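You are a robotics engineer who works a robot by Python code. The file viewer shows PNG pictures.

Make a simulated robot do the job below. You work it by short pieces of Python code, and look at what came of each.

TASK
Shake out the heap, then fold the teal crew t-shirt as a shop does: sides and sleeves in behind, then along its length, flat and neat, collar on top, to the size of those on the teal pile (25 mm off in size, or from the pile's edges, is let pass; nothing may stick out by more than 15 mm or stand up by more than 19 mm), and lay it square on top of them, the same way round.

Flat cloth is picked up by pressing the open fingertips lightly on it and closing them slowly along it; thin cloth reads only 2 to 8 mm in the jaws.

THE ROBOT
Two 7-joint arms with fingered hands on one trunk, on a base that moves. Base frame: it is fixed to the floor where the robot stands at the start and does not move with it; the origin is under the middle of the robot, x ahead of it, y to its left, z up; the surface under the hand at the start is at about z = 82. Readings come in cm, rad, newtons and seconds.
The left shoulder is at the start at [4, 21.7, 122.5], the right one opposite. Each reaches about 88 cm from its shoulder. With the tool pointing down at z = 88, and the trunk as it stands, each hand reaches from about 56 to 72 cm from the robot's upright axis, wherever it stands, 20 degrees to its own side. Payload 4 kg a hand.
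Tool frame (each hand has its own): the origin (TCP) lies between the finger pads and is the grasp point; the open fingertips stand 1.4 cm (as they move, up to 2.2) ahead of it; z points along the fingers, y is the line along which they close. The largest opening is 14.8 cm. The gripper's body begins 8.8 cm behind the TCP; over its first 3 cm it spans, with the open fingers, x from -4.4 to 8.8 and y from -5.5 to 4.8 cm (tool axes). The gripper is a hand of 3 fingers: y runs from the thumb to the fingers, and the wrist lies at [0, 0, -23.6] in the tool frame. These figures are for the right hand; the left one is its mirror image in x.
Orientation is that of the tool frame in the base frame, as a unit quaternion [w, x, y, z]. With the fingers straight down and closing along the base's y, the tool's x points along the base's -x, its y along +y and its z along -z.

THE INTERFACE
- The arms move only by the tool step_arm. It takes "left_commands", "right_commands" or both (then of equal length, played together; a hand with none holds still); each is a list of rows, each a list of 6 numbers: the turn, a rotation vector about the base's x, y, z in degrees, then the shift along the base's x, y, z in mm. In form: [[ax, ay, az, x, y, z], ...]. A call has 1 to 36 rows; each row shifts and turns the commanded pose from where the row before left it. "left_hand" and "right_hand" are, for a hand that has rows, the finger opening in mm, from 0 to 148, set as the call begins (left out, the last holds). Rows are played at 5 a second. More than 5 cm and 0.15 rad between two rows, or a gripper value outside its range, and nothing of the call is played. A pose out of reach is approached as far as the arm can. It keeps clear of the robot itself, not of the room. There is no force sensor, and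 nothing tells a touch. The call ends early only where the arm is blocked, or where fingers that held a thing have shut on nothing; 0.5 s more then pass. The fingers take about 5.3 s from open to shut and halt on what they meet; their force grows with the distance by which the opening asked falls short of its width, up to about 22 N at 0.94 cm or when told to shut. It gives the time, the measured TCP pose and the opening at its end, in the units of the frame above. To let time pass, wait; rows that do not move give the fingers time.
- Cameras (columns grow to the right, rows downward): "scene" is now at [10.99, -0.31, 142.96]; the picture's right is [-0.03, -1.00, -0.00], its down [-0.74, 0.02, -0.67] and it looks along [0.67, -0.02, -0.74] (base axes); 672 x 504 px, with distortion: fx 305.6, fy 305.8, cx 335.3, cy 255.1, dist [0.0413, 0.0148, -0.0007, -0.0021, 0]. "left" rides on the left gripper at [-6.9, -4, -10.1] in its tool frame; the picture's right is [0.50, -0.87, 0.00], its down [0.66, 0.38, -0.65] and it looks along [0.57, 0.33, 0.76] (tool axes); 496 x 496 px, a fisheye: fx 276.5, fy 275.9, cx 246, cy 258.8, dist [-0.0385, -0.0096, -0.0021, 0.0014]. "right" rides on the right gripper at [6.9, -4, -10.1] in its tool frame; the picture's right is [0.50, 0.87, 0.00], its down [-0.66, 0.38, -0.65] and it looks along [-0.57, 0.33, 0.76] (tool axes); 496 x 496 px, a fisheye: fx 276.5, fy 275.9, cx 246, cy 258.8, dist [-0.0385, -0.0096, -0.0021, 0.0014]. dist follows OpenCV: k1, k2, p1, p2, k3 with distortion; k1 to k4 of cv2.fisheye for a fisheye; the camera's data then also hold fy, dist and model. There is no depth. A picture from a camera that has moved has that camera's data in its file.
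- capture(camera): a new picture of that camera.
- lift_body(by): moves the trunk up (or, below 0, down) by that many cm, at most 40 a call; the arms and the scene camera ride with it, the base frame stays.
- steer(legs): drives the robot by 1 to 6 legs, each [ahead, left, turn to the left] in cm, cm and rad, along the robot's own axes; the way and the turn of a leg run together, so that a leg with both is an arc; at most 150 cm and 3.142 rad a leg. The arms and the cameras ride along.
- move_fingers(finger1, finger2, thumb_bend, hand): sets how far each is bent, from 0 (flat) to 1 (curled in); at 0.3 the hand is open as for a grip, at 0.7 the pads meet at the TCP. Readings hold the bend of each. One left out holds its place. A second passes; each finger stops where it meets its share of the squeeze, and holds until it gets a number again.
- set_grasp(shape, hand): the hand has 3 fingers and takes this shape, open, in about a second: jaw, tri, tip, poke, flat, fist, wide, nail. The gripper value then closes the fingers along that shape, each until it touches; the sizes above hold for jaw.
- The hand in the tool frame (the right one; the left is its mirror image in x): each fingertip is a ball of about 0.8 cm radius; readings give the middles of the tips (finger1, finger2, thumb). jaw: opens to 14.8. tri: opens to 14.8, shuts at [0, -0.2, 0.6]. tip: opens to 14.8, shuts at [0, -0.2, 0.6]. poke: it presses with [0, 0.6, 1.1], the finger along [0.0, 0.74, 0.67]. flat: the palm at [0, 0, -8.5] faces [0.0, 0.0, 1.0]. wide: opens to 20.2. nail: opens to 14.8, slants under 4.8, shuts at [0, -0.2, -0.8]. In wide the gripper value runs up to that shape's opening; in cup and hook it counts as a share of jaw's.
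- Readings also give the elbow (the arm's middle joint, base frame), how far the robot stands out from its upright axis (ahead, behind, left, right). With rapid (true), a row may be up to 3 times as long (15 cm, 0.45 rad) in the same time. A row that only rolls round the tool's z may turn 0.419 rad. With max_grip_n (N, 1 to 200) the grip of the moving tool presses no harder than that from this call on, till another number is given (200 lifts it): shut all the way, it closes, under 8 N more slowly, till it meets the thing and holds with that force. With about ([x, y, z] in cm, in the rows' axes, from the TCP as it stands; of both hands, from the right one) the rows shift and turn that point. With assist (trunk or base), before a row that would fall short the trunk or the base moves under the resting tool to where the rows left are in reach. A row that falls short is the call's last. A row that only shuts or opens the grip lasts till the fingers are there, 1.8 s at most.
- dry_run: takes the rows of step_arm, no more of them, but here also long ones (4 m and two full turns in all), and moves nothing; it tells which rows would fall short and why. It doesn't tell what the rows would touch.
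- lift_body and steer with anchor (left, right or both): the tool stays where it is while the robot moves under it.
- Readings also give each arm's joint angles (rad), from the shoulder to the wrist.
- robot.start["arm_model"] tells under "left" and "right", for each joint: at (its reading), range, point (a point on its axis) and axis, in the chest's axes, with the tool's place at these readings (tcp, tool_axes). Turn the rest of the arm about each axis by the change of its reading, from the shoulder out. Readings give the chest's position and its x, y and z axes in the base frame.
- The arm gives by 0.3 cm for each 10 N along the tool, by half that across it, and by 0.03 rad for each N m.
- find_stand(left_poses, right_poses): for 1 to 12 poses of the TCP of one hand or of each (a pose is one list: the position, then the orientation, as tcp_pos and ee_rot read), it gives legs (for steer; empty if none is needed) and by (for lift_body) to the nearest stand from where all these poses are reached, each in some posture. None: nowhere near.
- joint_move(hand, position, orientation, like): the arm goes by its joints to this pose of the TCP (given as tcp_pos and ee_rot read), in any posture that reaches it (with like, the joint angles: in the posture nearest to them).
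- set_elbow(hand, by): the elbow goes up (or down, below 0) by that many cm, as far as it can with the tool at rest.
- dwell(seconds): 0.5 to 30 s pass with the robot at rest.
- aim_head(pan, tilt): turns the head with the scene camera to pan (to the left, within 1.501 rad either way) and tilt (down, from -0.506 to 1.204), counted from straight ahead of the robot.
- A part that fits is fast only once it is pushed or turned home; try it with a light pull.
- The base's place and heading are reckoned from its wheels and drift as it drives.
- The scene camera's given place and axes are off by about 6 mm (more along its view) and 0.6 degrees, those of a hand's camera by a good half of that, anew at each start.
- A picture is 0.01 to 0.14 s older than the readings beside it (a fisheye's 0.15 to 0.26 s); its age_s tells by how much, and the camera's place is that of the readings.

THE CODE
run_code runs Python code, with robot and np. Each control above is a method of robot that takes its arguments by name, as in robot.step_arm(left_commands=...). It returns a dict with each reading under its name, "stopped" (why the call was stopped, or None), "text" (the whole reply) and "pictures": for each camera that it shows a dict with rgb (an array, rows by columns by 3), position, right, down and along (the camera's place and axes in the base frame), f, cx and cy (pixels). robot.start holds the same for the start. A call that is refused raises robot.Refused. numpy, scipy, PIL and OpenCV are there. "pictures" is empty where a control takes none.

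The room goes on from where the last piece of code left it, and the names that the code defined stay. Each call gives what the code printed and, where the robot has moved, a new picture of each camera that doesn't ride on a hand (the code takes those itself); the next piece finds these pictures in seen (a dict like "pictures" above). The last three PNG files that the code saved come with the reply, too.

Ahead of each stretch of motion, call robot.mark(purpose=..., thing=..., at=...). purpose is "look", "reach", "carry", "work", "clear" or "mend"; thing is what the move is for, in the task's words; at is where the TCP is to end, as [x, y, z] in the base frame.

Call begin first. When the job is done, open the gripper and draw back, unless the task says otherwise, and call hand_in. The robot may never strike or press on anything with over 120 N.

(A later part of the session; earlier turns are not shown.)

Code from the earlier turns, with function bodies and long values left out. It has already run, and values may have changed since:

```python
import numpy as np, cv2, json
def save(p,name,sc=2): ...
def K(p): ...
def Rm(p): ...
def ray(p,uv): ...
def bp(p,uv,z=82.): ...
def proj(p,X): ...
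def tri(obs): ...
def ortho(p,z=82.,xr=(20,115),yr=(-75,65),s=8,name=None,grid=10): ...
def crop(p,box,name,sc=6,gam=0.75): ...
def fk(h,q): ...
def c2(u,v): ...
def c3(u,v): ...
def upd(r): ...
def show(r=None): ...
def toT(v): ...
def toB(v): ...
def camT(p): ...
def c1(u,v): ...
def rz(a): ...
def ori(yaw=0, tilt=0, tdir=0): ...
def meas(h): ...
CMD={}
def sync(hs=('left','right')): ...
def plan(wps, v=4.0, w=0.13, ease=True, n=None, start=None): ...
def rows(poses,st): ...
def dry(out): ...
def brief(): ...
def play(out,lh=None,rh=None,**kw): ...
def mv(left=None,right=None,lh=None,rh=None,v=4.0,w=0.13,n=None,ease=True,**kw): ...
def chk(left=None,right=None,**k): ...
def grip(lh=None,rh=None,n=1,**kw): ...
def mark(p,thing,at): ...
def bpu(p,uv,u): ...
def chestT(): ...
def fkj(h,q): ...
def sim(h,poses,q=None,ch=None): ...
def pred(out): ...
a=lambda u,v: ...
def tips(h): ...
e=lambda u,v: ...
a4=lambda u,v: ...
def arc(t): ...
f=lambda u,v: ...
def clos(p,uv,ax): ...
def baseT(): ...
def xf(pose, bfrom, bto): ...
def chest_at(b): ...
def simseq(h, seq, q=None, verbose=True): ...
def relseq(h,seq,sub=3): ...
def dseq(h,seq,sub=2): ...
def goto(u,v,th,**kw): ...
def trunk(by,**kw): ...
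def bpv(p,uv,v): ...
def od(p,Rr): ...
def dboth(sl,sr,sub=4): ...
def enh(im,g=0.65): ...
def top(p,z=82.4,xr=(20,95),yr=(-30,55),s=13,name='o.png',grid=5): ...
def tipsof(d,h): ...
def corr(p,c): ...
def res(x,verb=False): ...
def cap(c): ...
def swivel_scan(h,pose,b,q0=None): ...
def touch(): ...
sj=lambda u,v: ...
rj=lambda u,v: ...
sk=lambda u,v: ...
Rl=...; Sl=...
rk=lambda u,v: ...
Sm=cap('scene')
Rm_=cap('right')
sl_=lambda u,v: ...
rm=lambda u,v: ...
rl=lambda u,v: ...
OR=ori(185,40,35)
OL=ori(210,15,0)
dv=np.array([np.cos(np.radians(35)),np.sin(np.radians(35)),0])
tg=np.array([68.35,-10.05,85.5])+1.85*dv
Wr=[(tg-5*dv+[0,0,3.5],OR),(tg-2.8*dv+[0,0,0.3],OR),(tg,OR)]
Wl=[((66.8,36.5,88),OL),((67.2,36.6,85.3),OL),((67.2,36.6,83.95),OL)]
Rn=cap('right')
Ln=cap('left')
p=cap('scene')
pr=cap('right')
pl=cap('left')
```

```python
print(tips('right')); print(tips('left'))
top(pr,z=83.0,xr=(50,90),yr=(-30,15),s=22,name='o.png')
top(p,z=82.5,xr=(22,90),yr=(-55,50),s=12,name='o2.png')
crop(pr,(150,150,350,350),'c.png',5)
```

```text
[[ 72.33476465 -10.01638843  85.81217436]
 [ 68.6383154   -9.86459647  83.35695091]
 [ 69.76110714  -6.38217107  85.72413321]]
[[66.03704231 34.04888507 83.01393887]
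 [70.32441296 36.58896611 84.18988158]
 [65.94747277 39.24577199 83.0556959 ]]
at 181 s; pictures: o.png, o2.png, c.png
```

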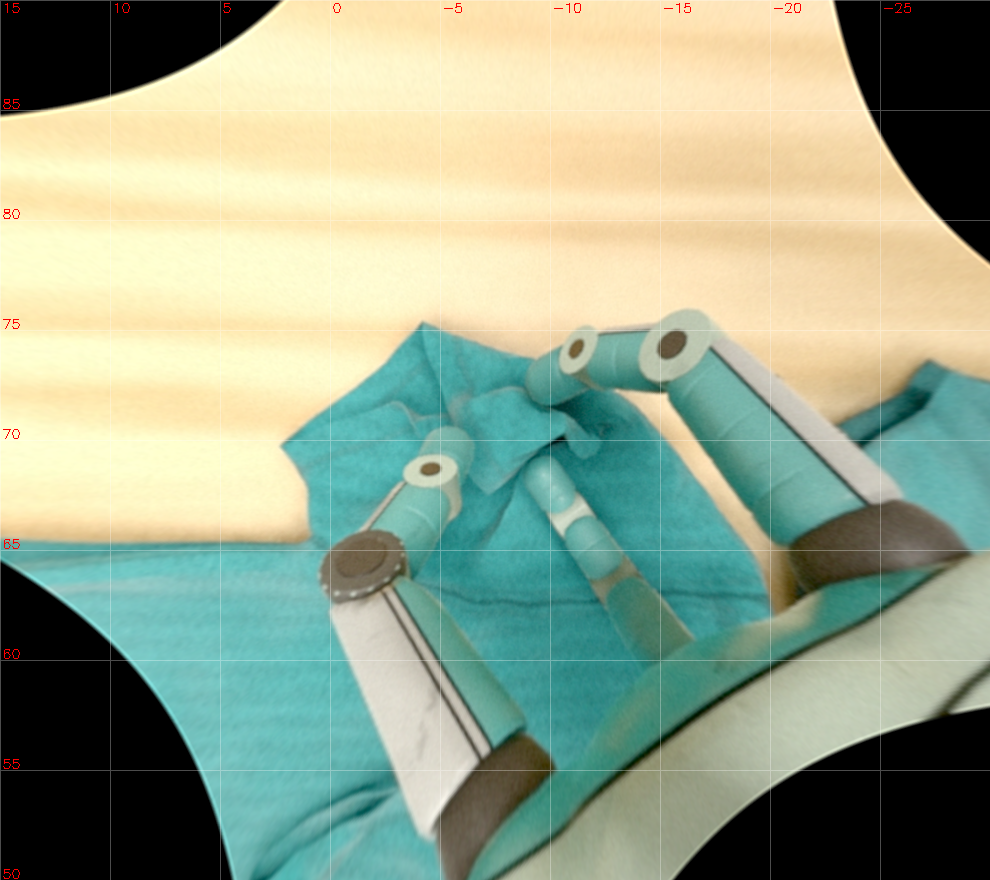

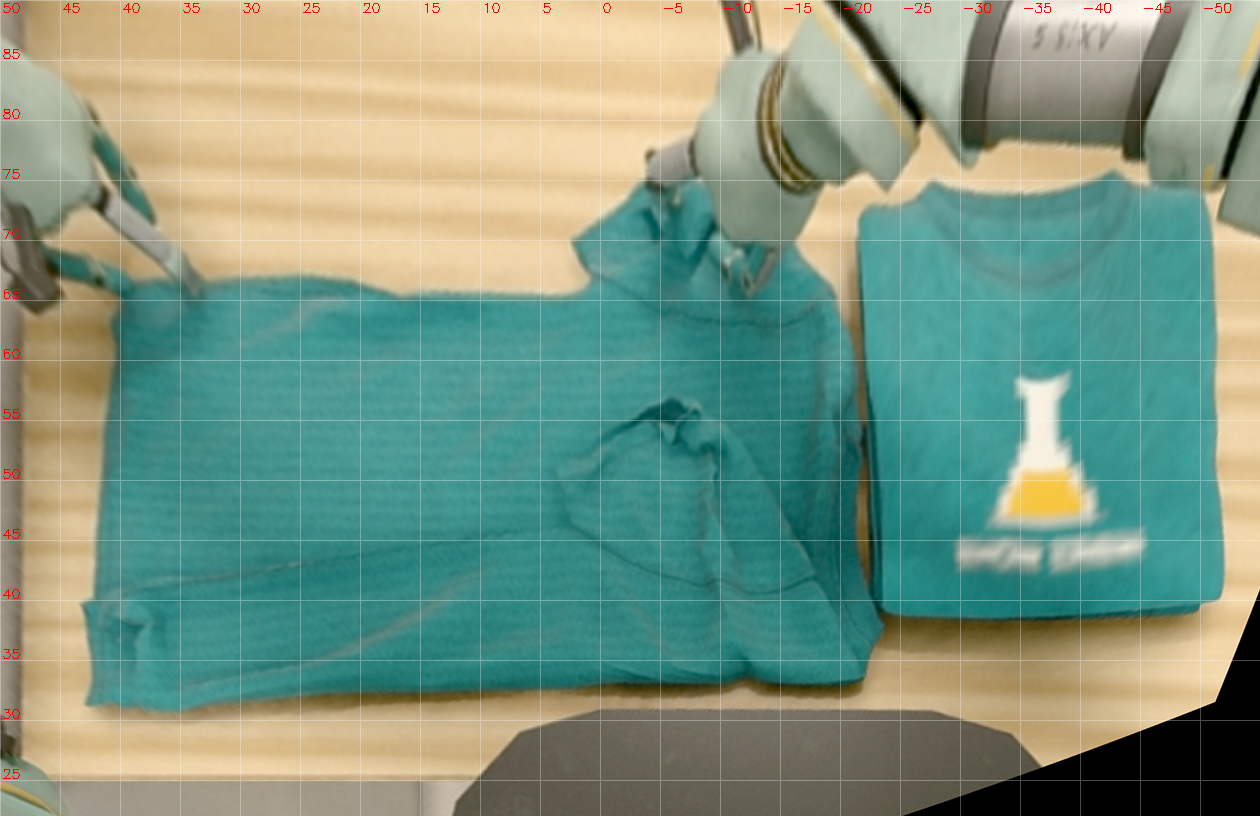

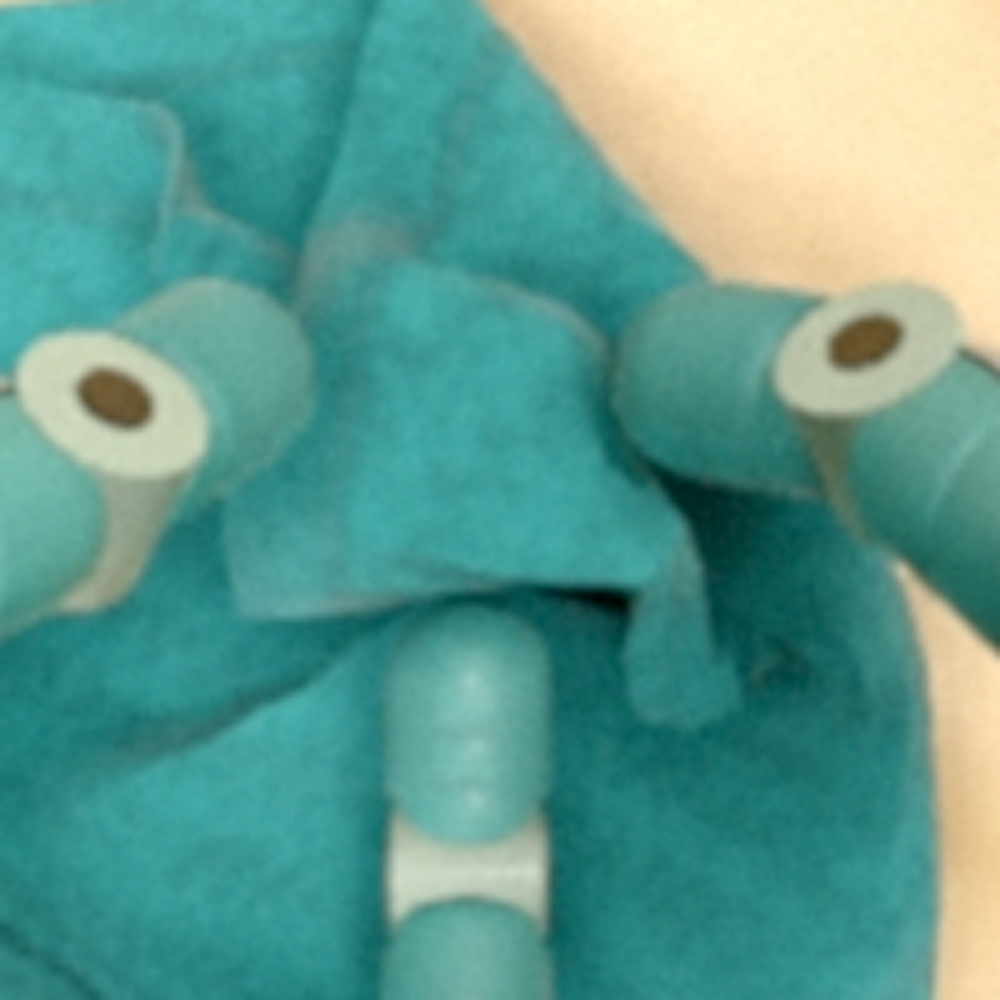

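```python
mark('reach','teal t-shirt, far sleeve and far hem corner',(70.5,-8.5,85.1))
pR=CMD['right'][0]; pL=CMD['left'][0]
mv(right=[(pR+np.array([0.8,0.5,-0.05]),None)],left=[(pL+np.array([0,0,-0.15]),None)],n=2,ease=False)
pr=cap('right'); crop(pr,(150,150,350,350),'c.png',4)
print(tips('right').round(1)); touch()
```

```text
[[73.2 -9.5 85.7]
 [69.5 -9.4 83.3]
 [70.6 -5.9 85.7]]
left cmd z 83.80 err [0.07 0.06 0.21] tips [[-2.59, 1.54, 0.49], [2.58, 1.53, 0.61], [-0.01, -3.03, 0.58]] 4.44
right cmd z 85.45 err [ 0.08  0.05 -0.1 ] tips [[2.27, 1.32, 0.59], [-2.17, 1.29, 0.57], [-0.02, -2.5, 0.64]] 3.5
at 182 s; pictures: scene, c.png
```

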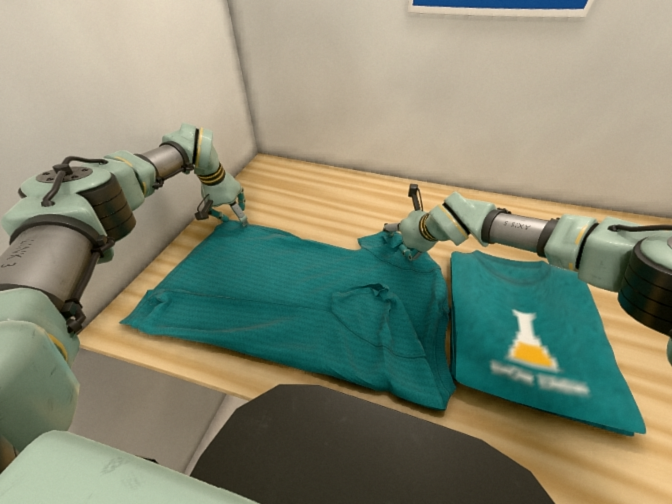

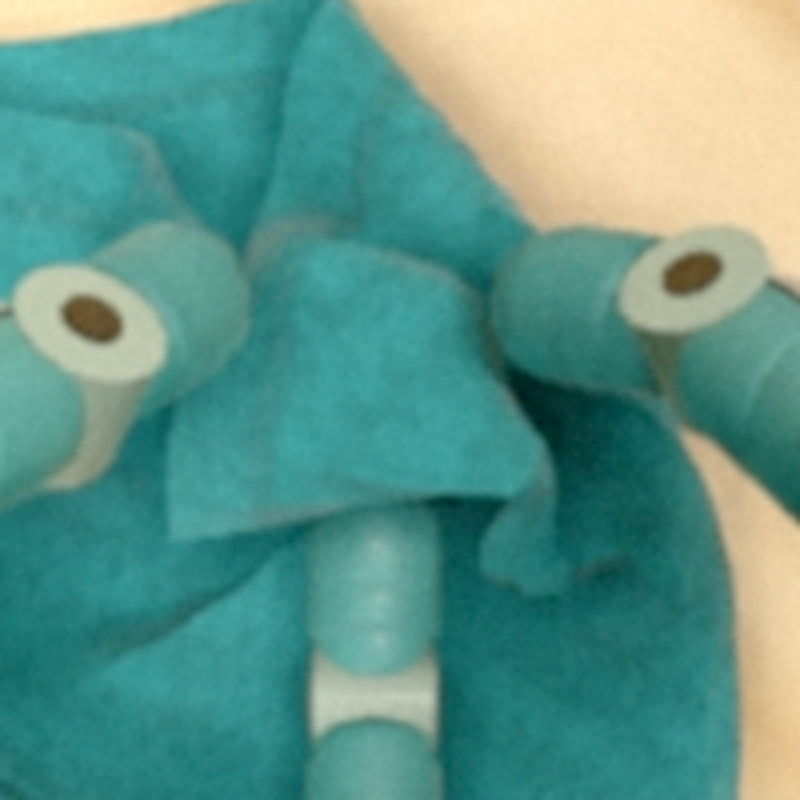

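```python
pR=CMD['right'][0]; pL=CMD['left'][0]
mv(right=[(pR+np.array([0.3,0.2,-0.3]),None)],left=[(pL+np.array([-1.0,-1.6,-0.2]),None)],n=8,ease=False,lh=0,rh=0)
pr=cap('right'); crop(pr,(130,130,370,370),'c.png',4)
pl=cap('left'); crop(pl,(130,130,370,370),'c2.png',4)
touch(); print(brief())
```

```text
left cmd z 83.60 err [0.18 0.1  0.22] tips [[-1.04, 0.74, 0.63], [0.76, 0.35, 0.8], [0.01, -0.85, 0.58]] 0.0
right cmd z 85.15 err [ 0.08  0.08 -0.19] tips [[0.69, 0.46, 0.68], [-0.79, 0.48, 0.77], [-0.02, -0.68, 0.72]] 0.0
left tcp [66.38 35.1  83.82] err [0.18 0.1  0.22] z-axis [ 0.26  0.   -0.97] w 0.0 elbow [ 32.  34. 112.] q [1.333, 0.805, -1.499, 0.883, -2.033, 1.325, 1.812]
right tcp [71.04 -8.21 84.96] err [ 0.08  0.08 -0.19] z-axis [ 0.53  0.37 -0.76] w 0.0 elbow [ 41. -37. 113.] q [1.44, 0.182, -1.871, 1.155, -2.178, 0.696, -0.569]
base [  1.1 -11.7] -0.004 chest z 118.3 t 183.7 stopped None
None
at 184 s; pictures: scene, c.png, c2.png
```

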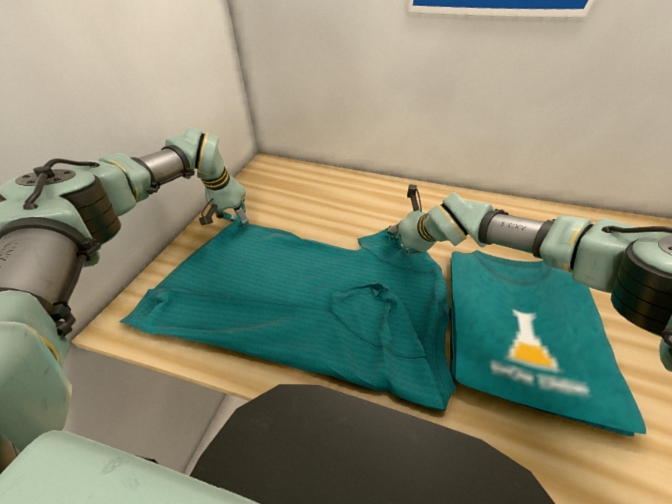

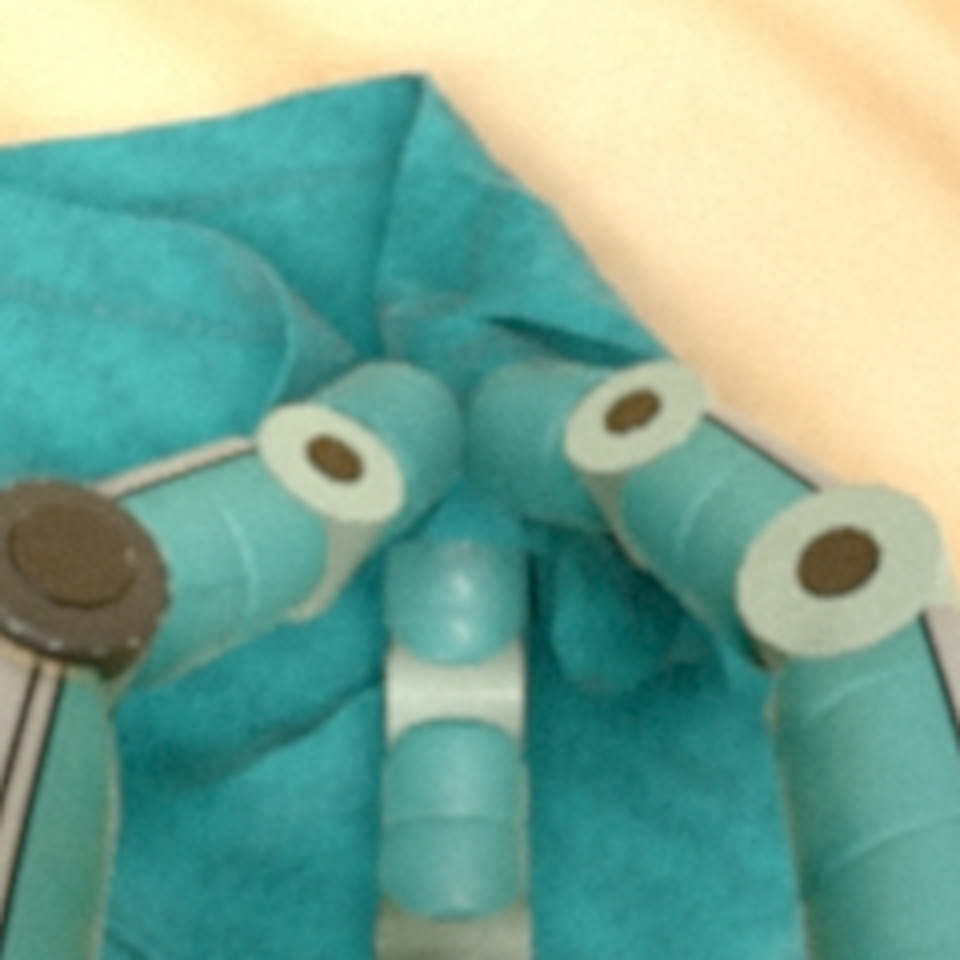

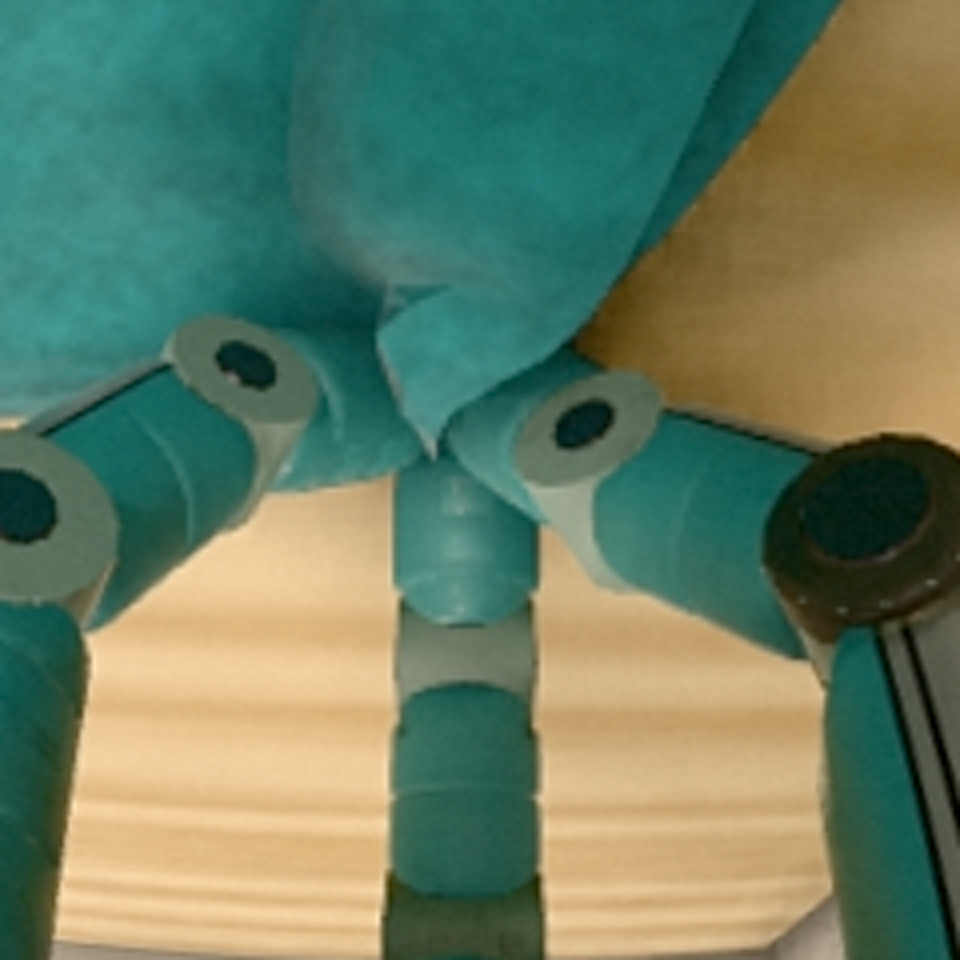

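```python
mark('work','teal t-shirt, fold far side and sleeve in',(41.5,-11.6,86))
Lw=[((65.6,35.2,85.8),ori(210,14,0)),((61.5,35.2,89.3),ori(210,8,0))]
Rw=[((67.5,-9.5,91.5),ori(192,38,42)),((60,-11,97.3),ori(202,35,52))]
o=plan({'left':Lw,'right':Rw},v=2.5); pred(o)
mv(left=Lw,right=Rw,v=2.5)
p=cap('scene'); save(p,'s.png')
pr=cap('right'); save(pr,'r.png')
pl=cap('left'); save(pl,'l.png')
brief()
```

```text
left rows 9 elbow end [ 31.  37. 116.] max v 37.0 min z 112.0 q end [ 1.47  0.9  -1.59  1.06 -2.07  1.57  1.8 ] qmin [ 1.3  0.8 -1.6  0.8 -2.1  1.3  1.8] qmax [ 1.5  0.9 -1.5  1.1 -2.   1.6  1.8]
right rows 9 elbow end [ 39. -46. 123.] max v -37.0 min z 113.0 q end [ 1.73  0.43 -1.87  1.68 -1.92  0.87 -0.85] qmin [ 1.5  0.2 -1.9  1.2 -2.1  0.7 -0.8] qmax [ 1.7  0.4 -1.9  1.7 -1.9  0.9 -0.6]
left tcp [61.5  35.21 89.18] err [-0.    0.01 -0.12] z-axis [ 0.14 -0.   -0.99] w 0.0 elbow [ 30.  37. 116.] q [1.477, 0.922, -1.583, 1.098, -2.073, 1.581, 1.813]
right tcp [ 60.11 -10.96  97.13] err [ 0.11  0.04 -0.17] z-axis [ 0.35  0.45 -0.82] w 0.0 elbow [ 39. -46. 123.] q [1.751, 0.433, -1.888, 1.698, -1.923, 0.86, -0.82]
base [  1.1 -11.7] -0.004 chest z 118.11 t 186.5 stopped None
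at 190 s; pictures: scene, s.png, r.png, l.png
```

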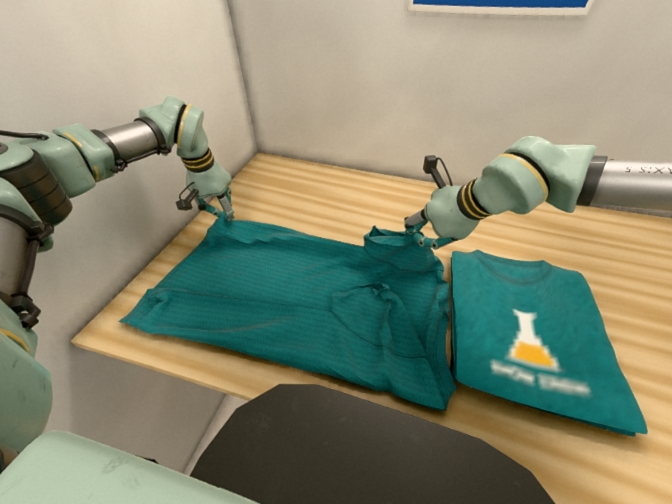

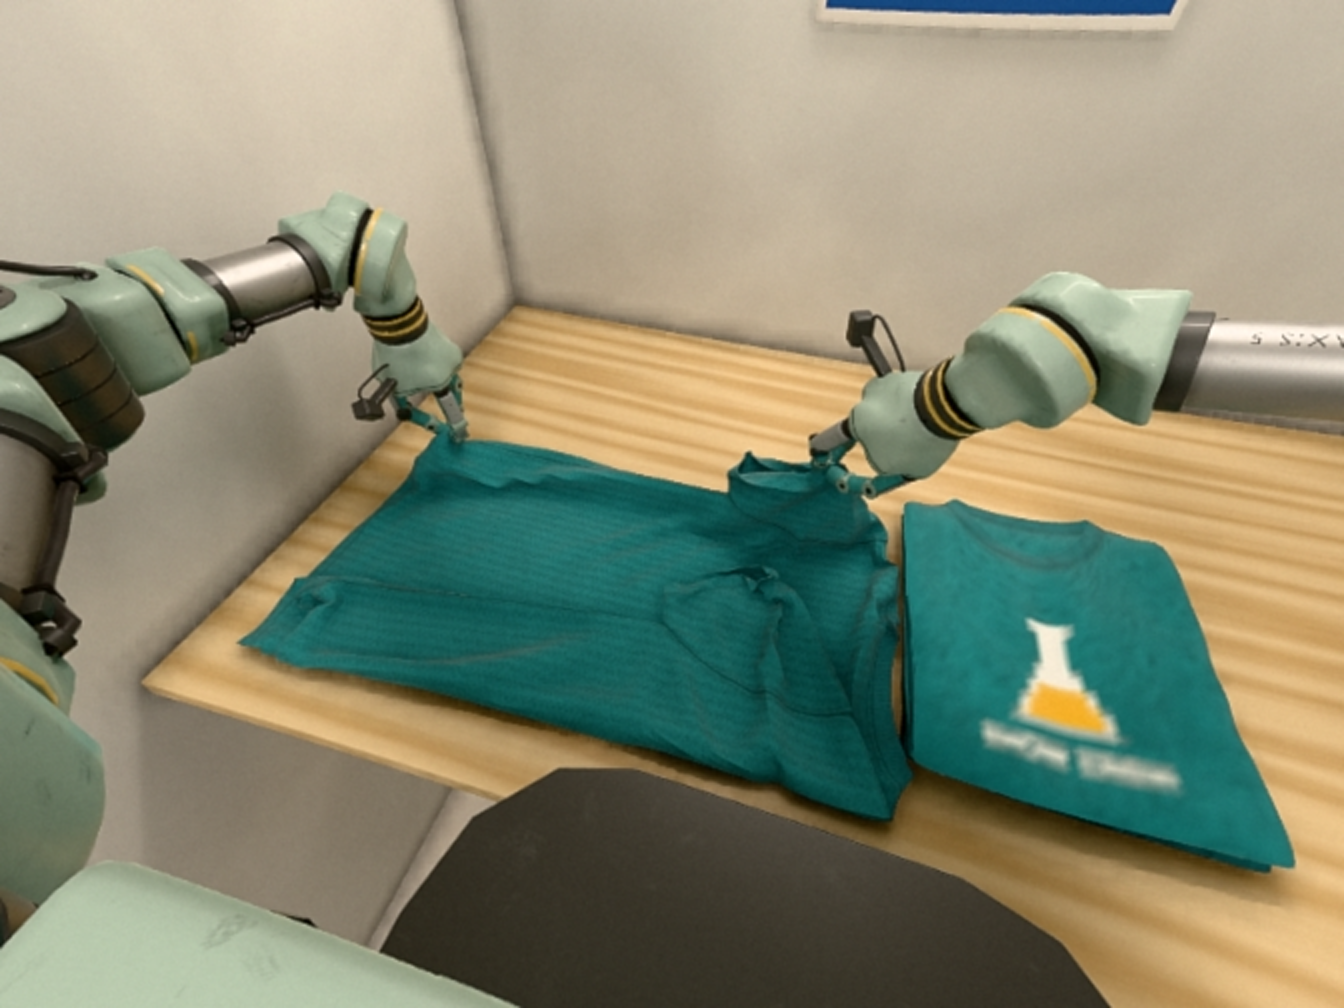

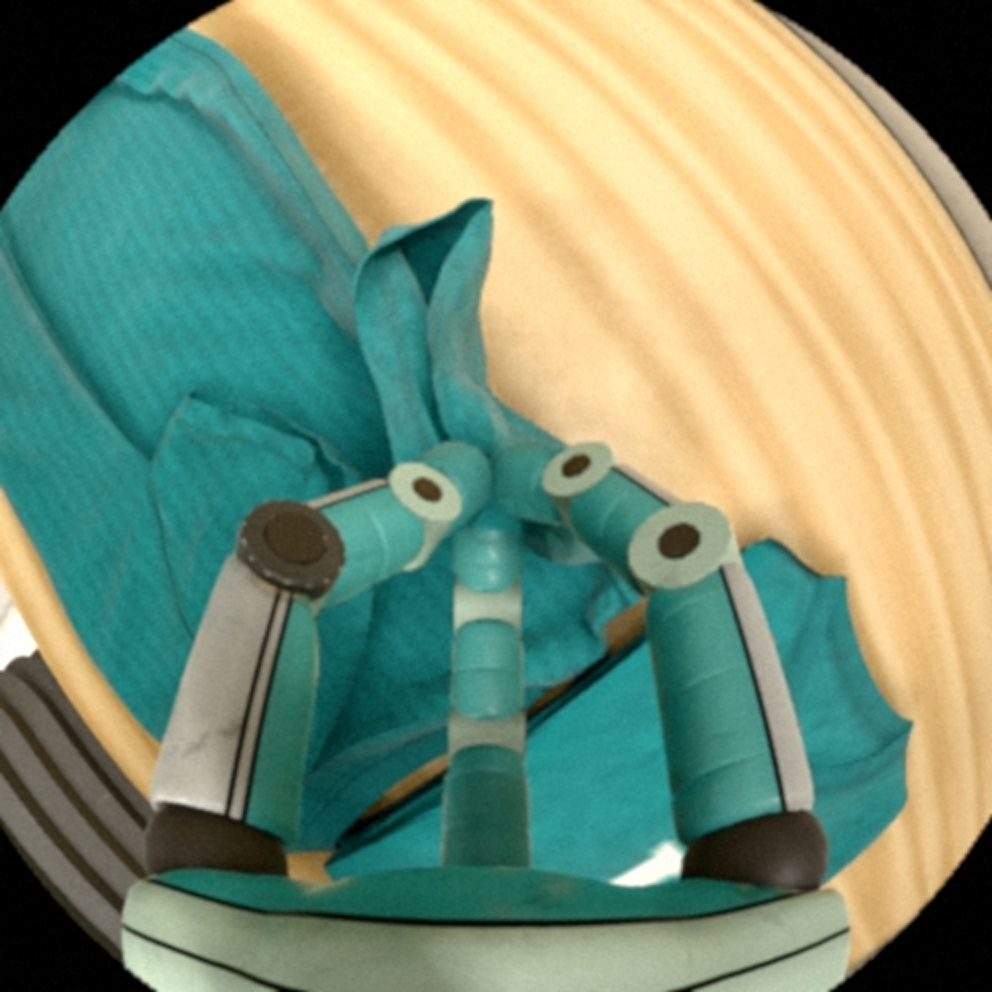

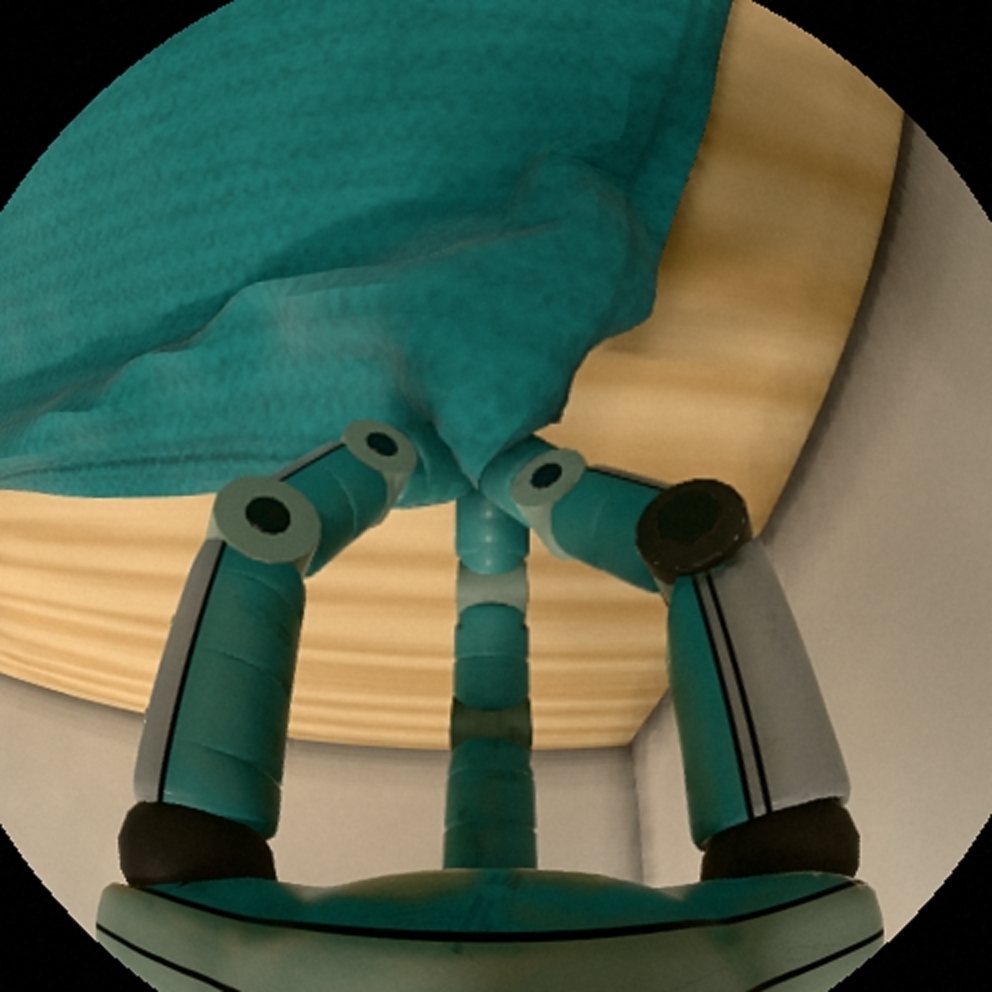

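```python
top(pl,z=82.5,xr=(30,75),yr=(0,50),s=20,name='o.png')
top(p,z=82.5,xr=(25,80),yr=(-30,50),s=15,name='o2.png')
top(pr,z=82.6,xr=(28,80),yr=(-35,45),s=14,name='o3.png')
```

```text
at 190 s; pictures: o.png, o2.png, o3.png
```

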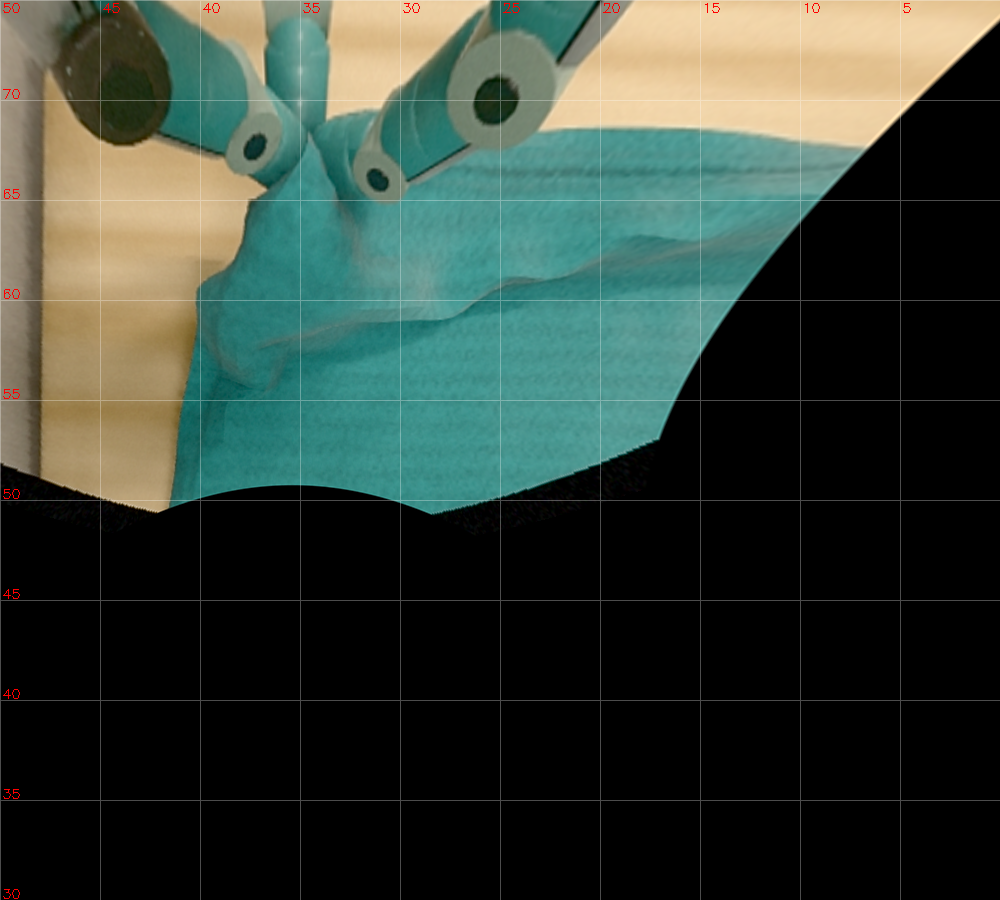

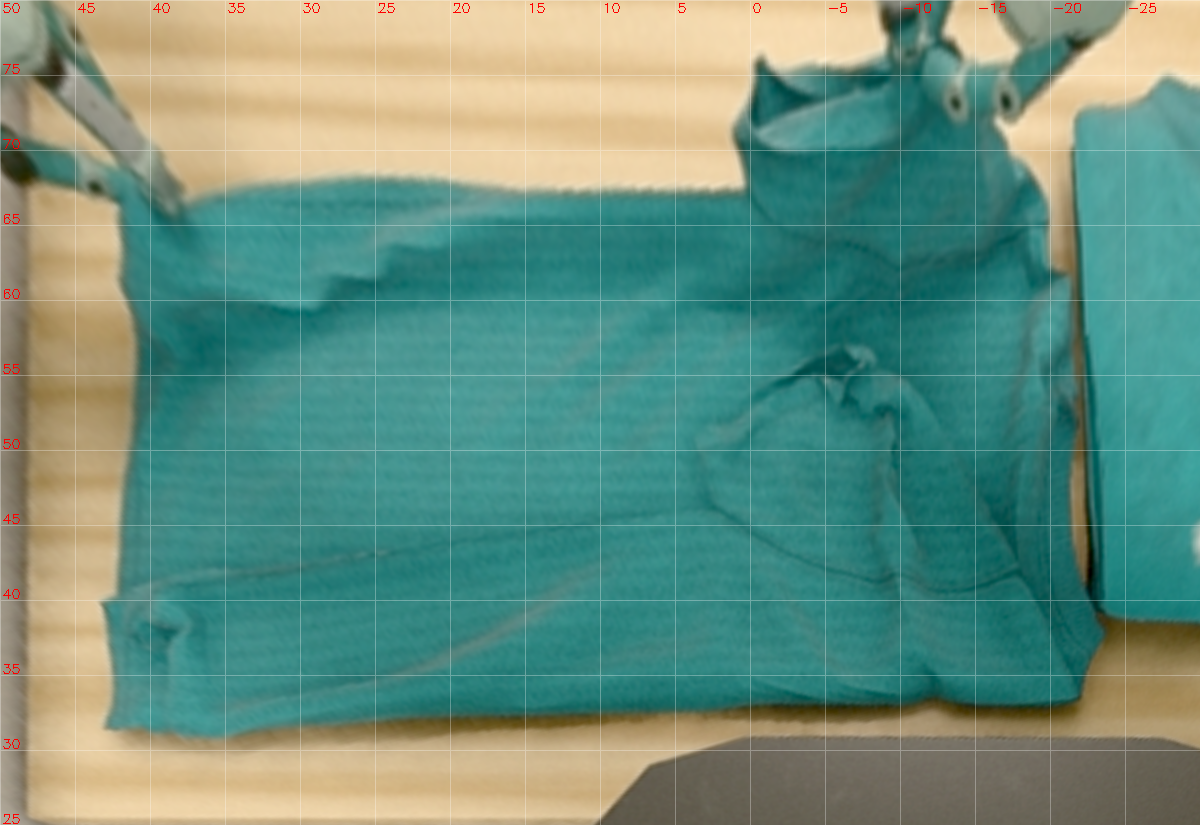

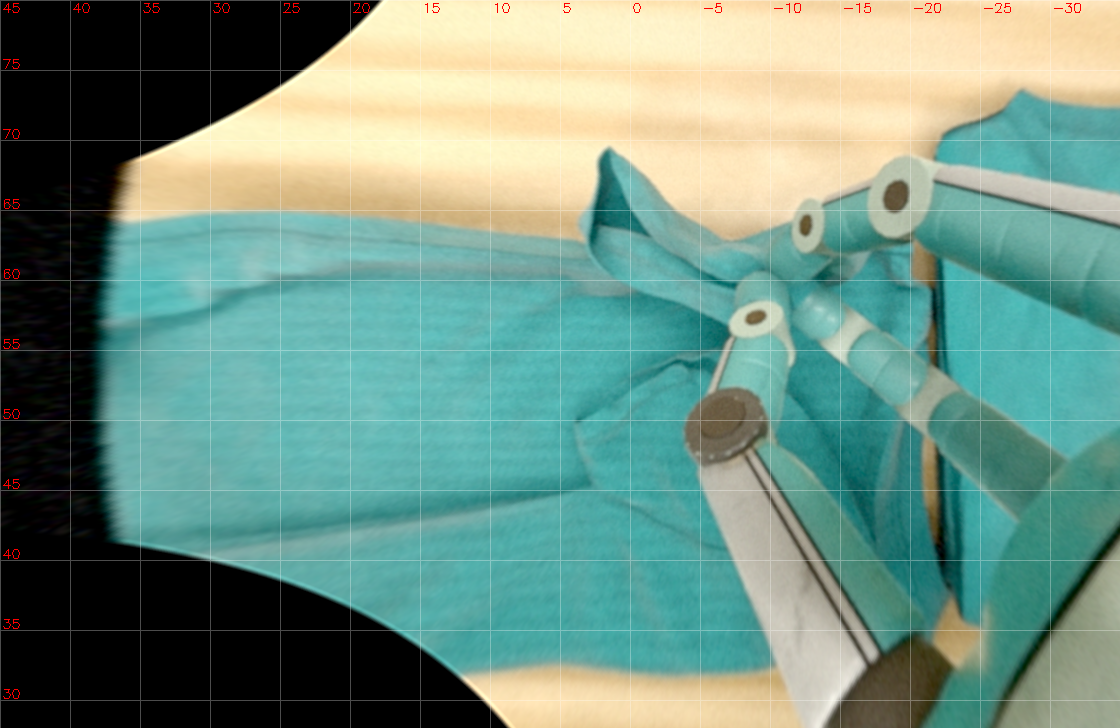

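```python
Lw=[((58,35,91.2),ori(210,2,0)),((54.3,35,90.3),ori(210,-4,0)),((51.5,35,87.2),ori(210,-8,0))]
Rw=[((54,-11.4,97.0),ori(208,33,58)),((48.5,-11.6,94),ori(213,31,63)),((44,-11.6,89),ori(217,30,67))]
o=plan({'left':Lw,'right':Rw},v=2.5); pred(o)
mv(left=Lw,right=Rw,v=2.5)
p=cap('scene'); 
pr=cap('right'); save(pr,'r.png')
pl=cap('left'); save(pl,'l.png')
top(p,z=82.8,xr=(25,80),yr=(-30,50),s=15,name='o2.png')
brief()
```

```text
left rows 10 elbow end [ 28.  39. 116.] max v 39.0 min z 116.0 q end [ 1.5   1.   -1.71  1.26 -2.08  1.82  1.79] qmin [ 1.5  0.9 -1.7  1.1 -2.1  1.6  1.8] qmax [ 1.6  1.  -1.6  1.3 -2.1  1.8  1.8]
right rows 10 elbow end [ 38. -48. 120.] max v -46.0 min z 120.0 q end [ 1.66  0.5  -2.    2.14 -2.3   0.88 -0.6 ] qmin [ 1.7  0.4 -2.   1.7 -2.3  0.9 -0.8] qmax [ 1.8  0.5 -1.9  2.1 -1.9  0.9 -0.6]
left tcp [51.57 35.   87.09] err [ 0.07  0.   -0.11] z-axis [-0.14 -0.   -0.99] w 0.0 elbow [ 27.  39. 116.] q [1.499, 1.014, -1.703, 1.281, -2.084, 1.82, 1.789]
right tcp [ 44.06 -11.54  88.89] err [ 0.06  0.06 -0.11] z-axis [ 0.2   0.47 -0.86] w 0.0 elbow [ 38. -49. 120.] q [1.651, 0.506, -1.991, 2.162, -2.325, 0.899, -0.586]
base [  1.1 -11.7] -0.004 chest z 118.07 t 194.9 stopped None
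at 197 s; pictures: scene, r.png, l.png, o2.png
```

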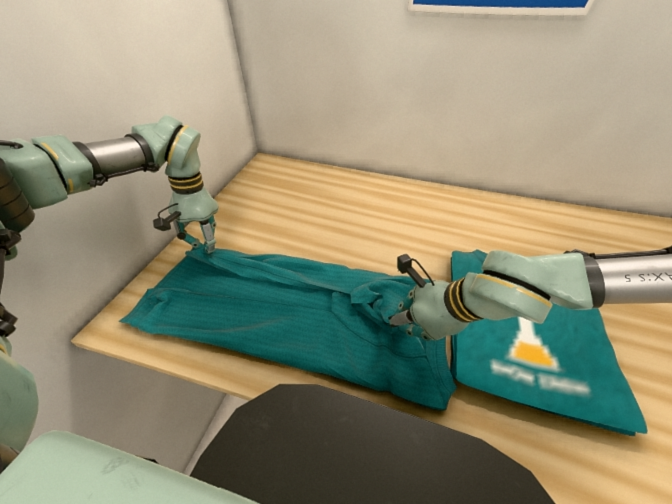

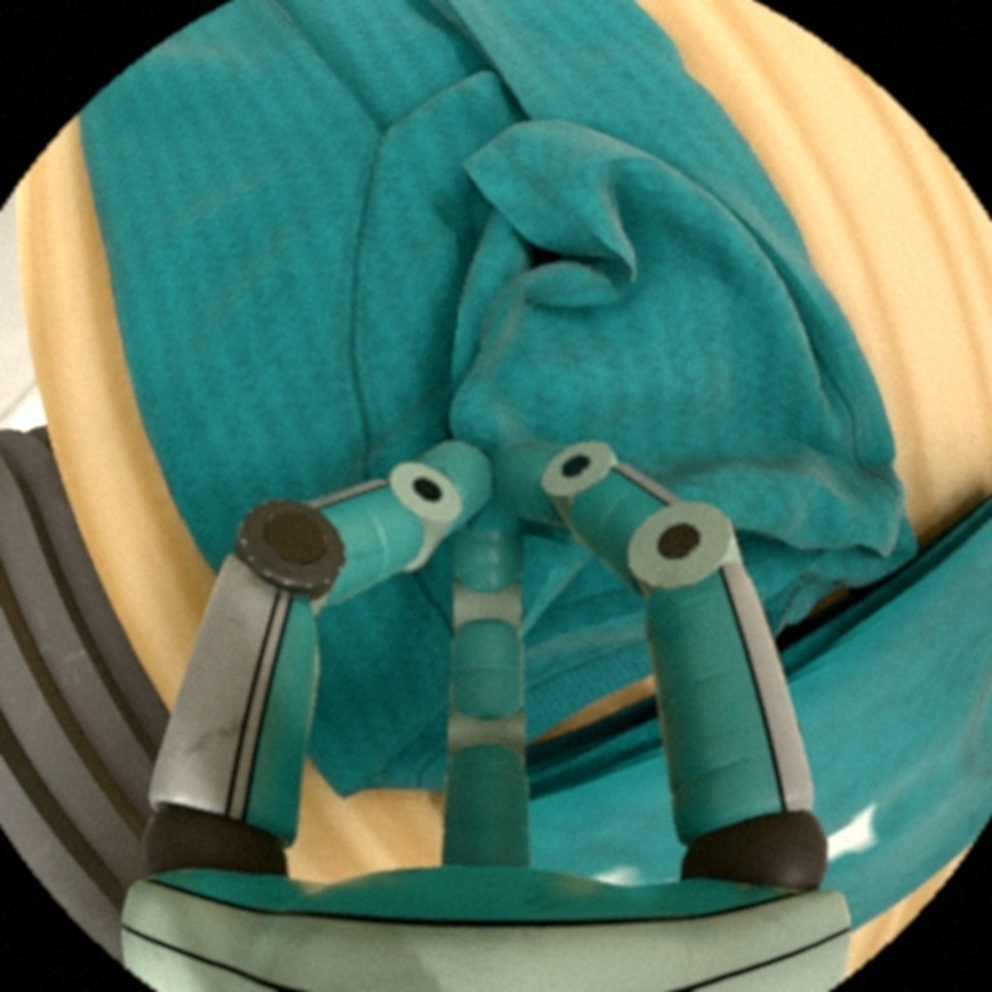

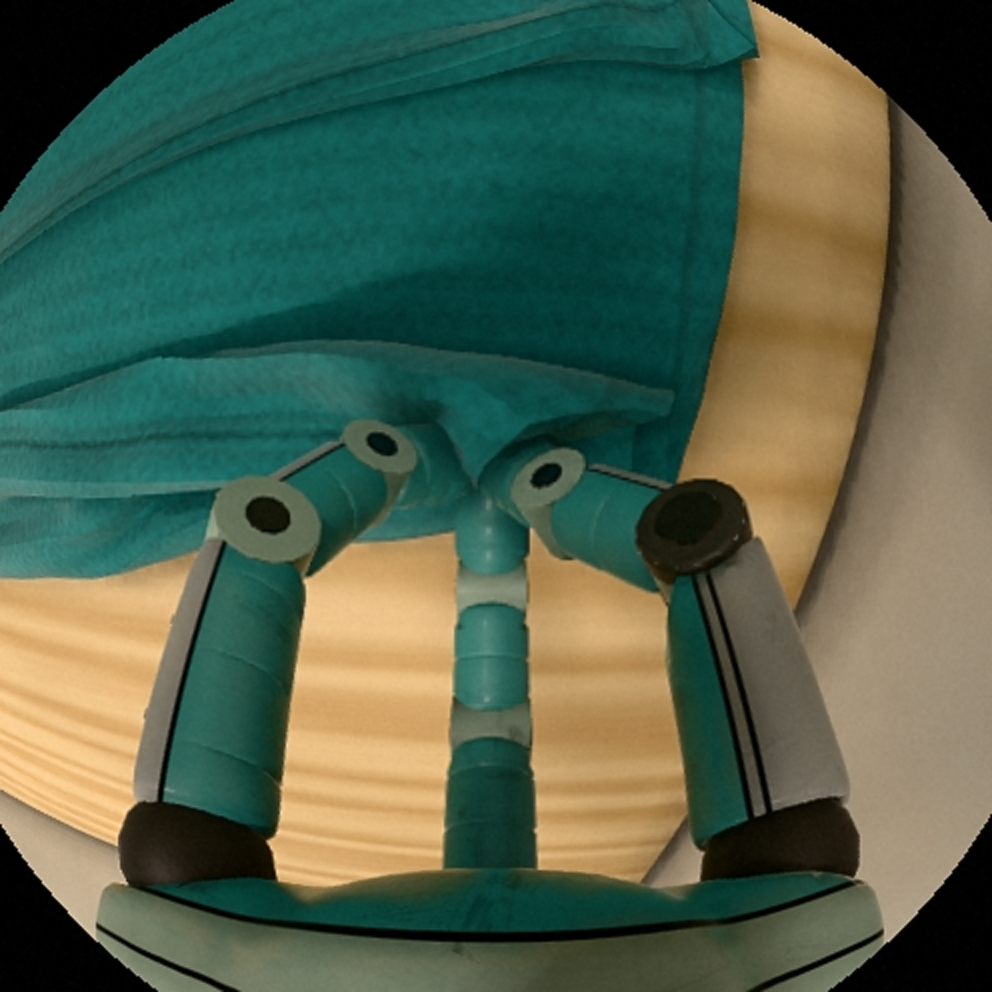

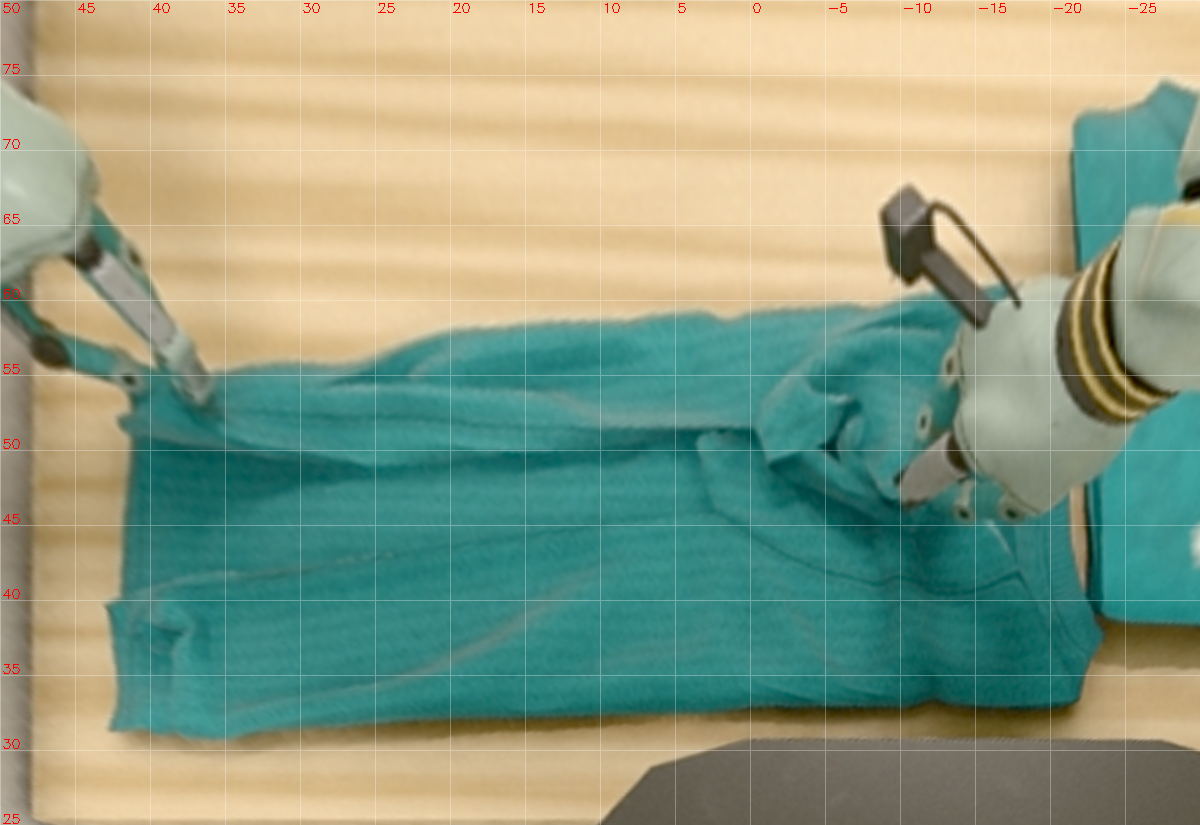

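```python
top(pl,z=82.8,xr=(30,70),yr=(0,50),s=22,name='o.png')
top(pr,z=83.2,xr=(28,70),yr=(-28,22),s=22,name='o3.png')
crop(p,(140,190,340,330),'c.png',6)
```

```text
at 197 s; pictures: o.png, o3.png, c.png
```

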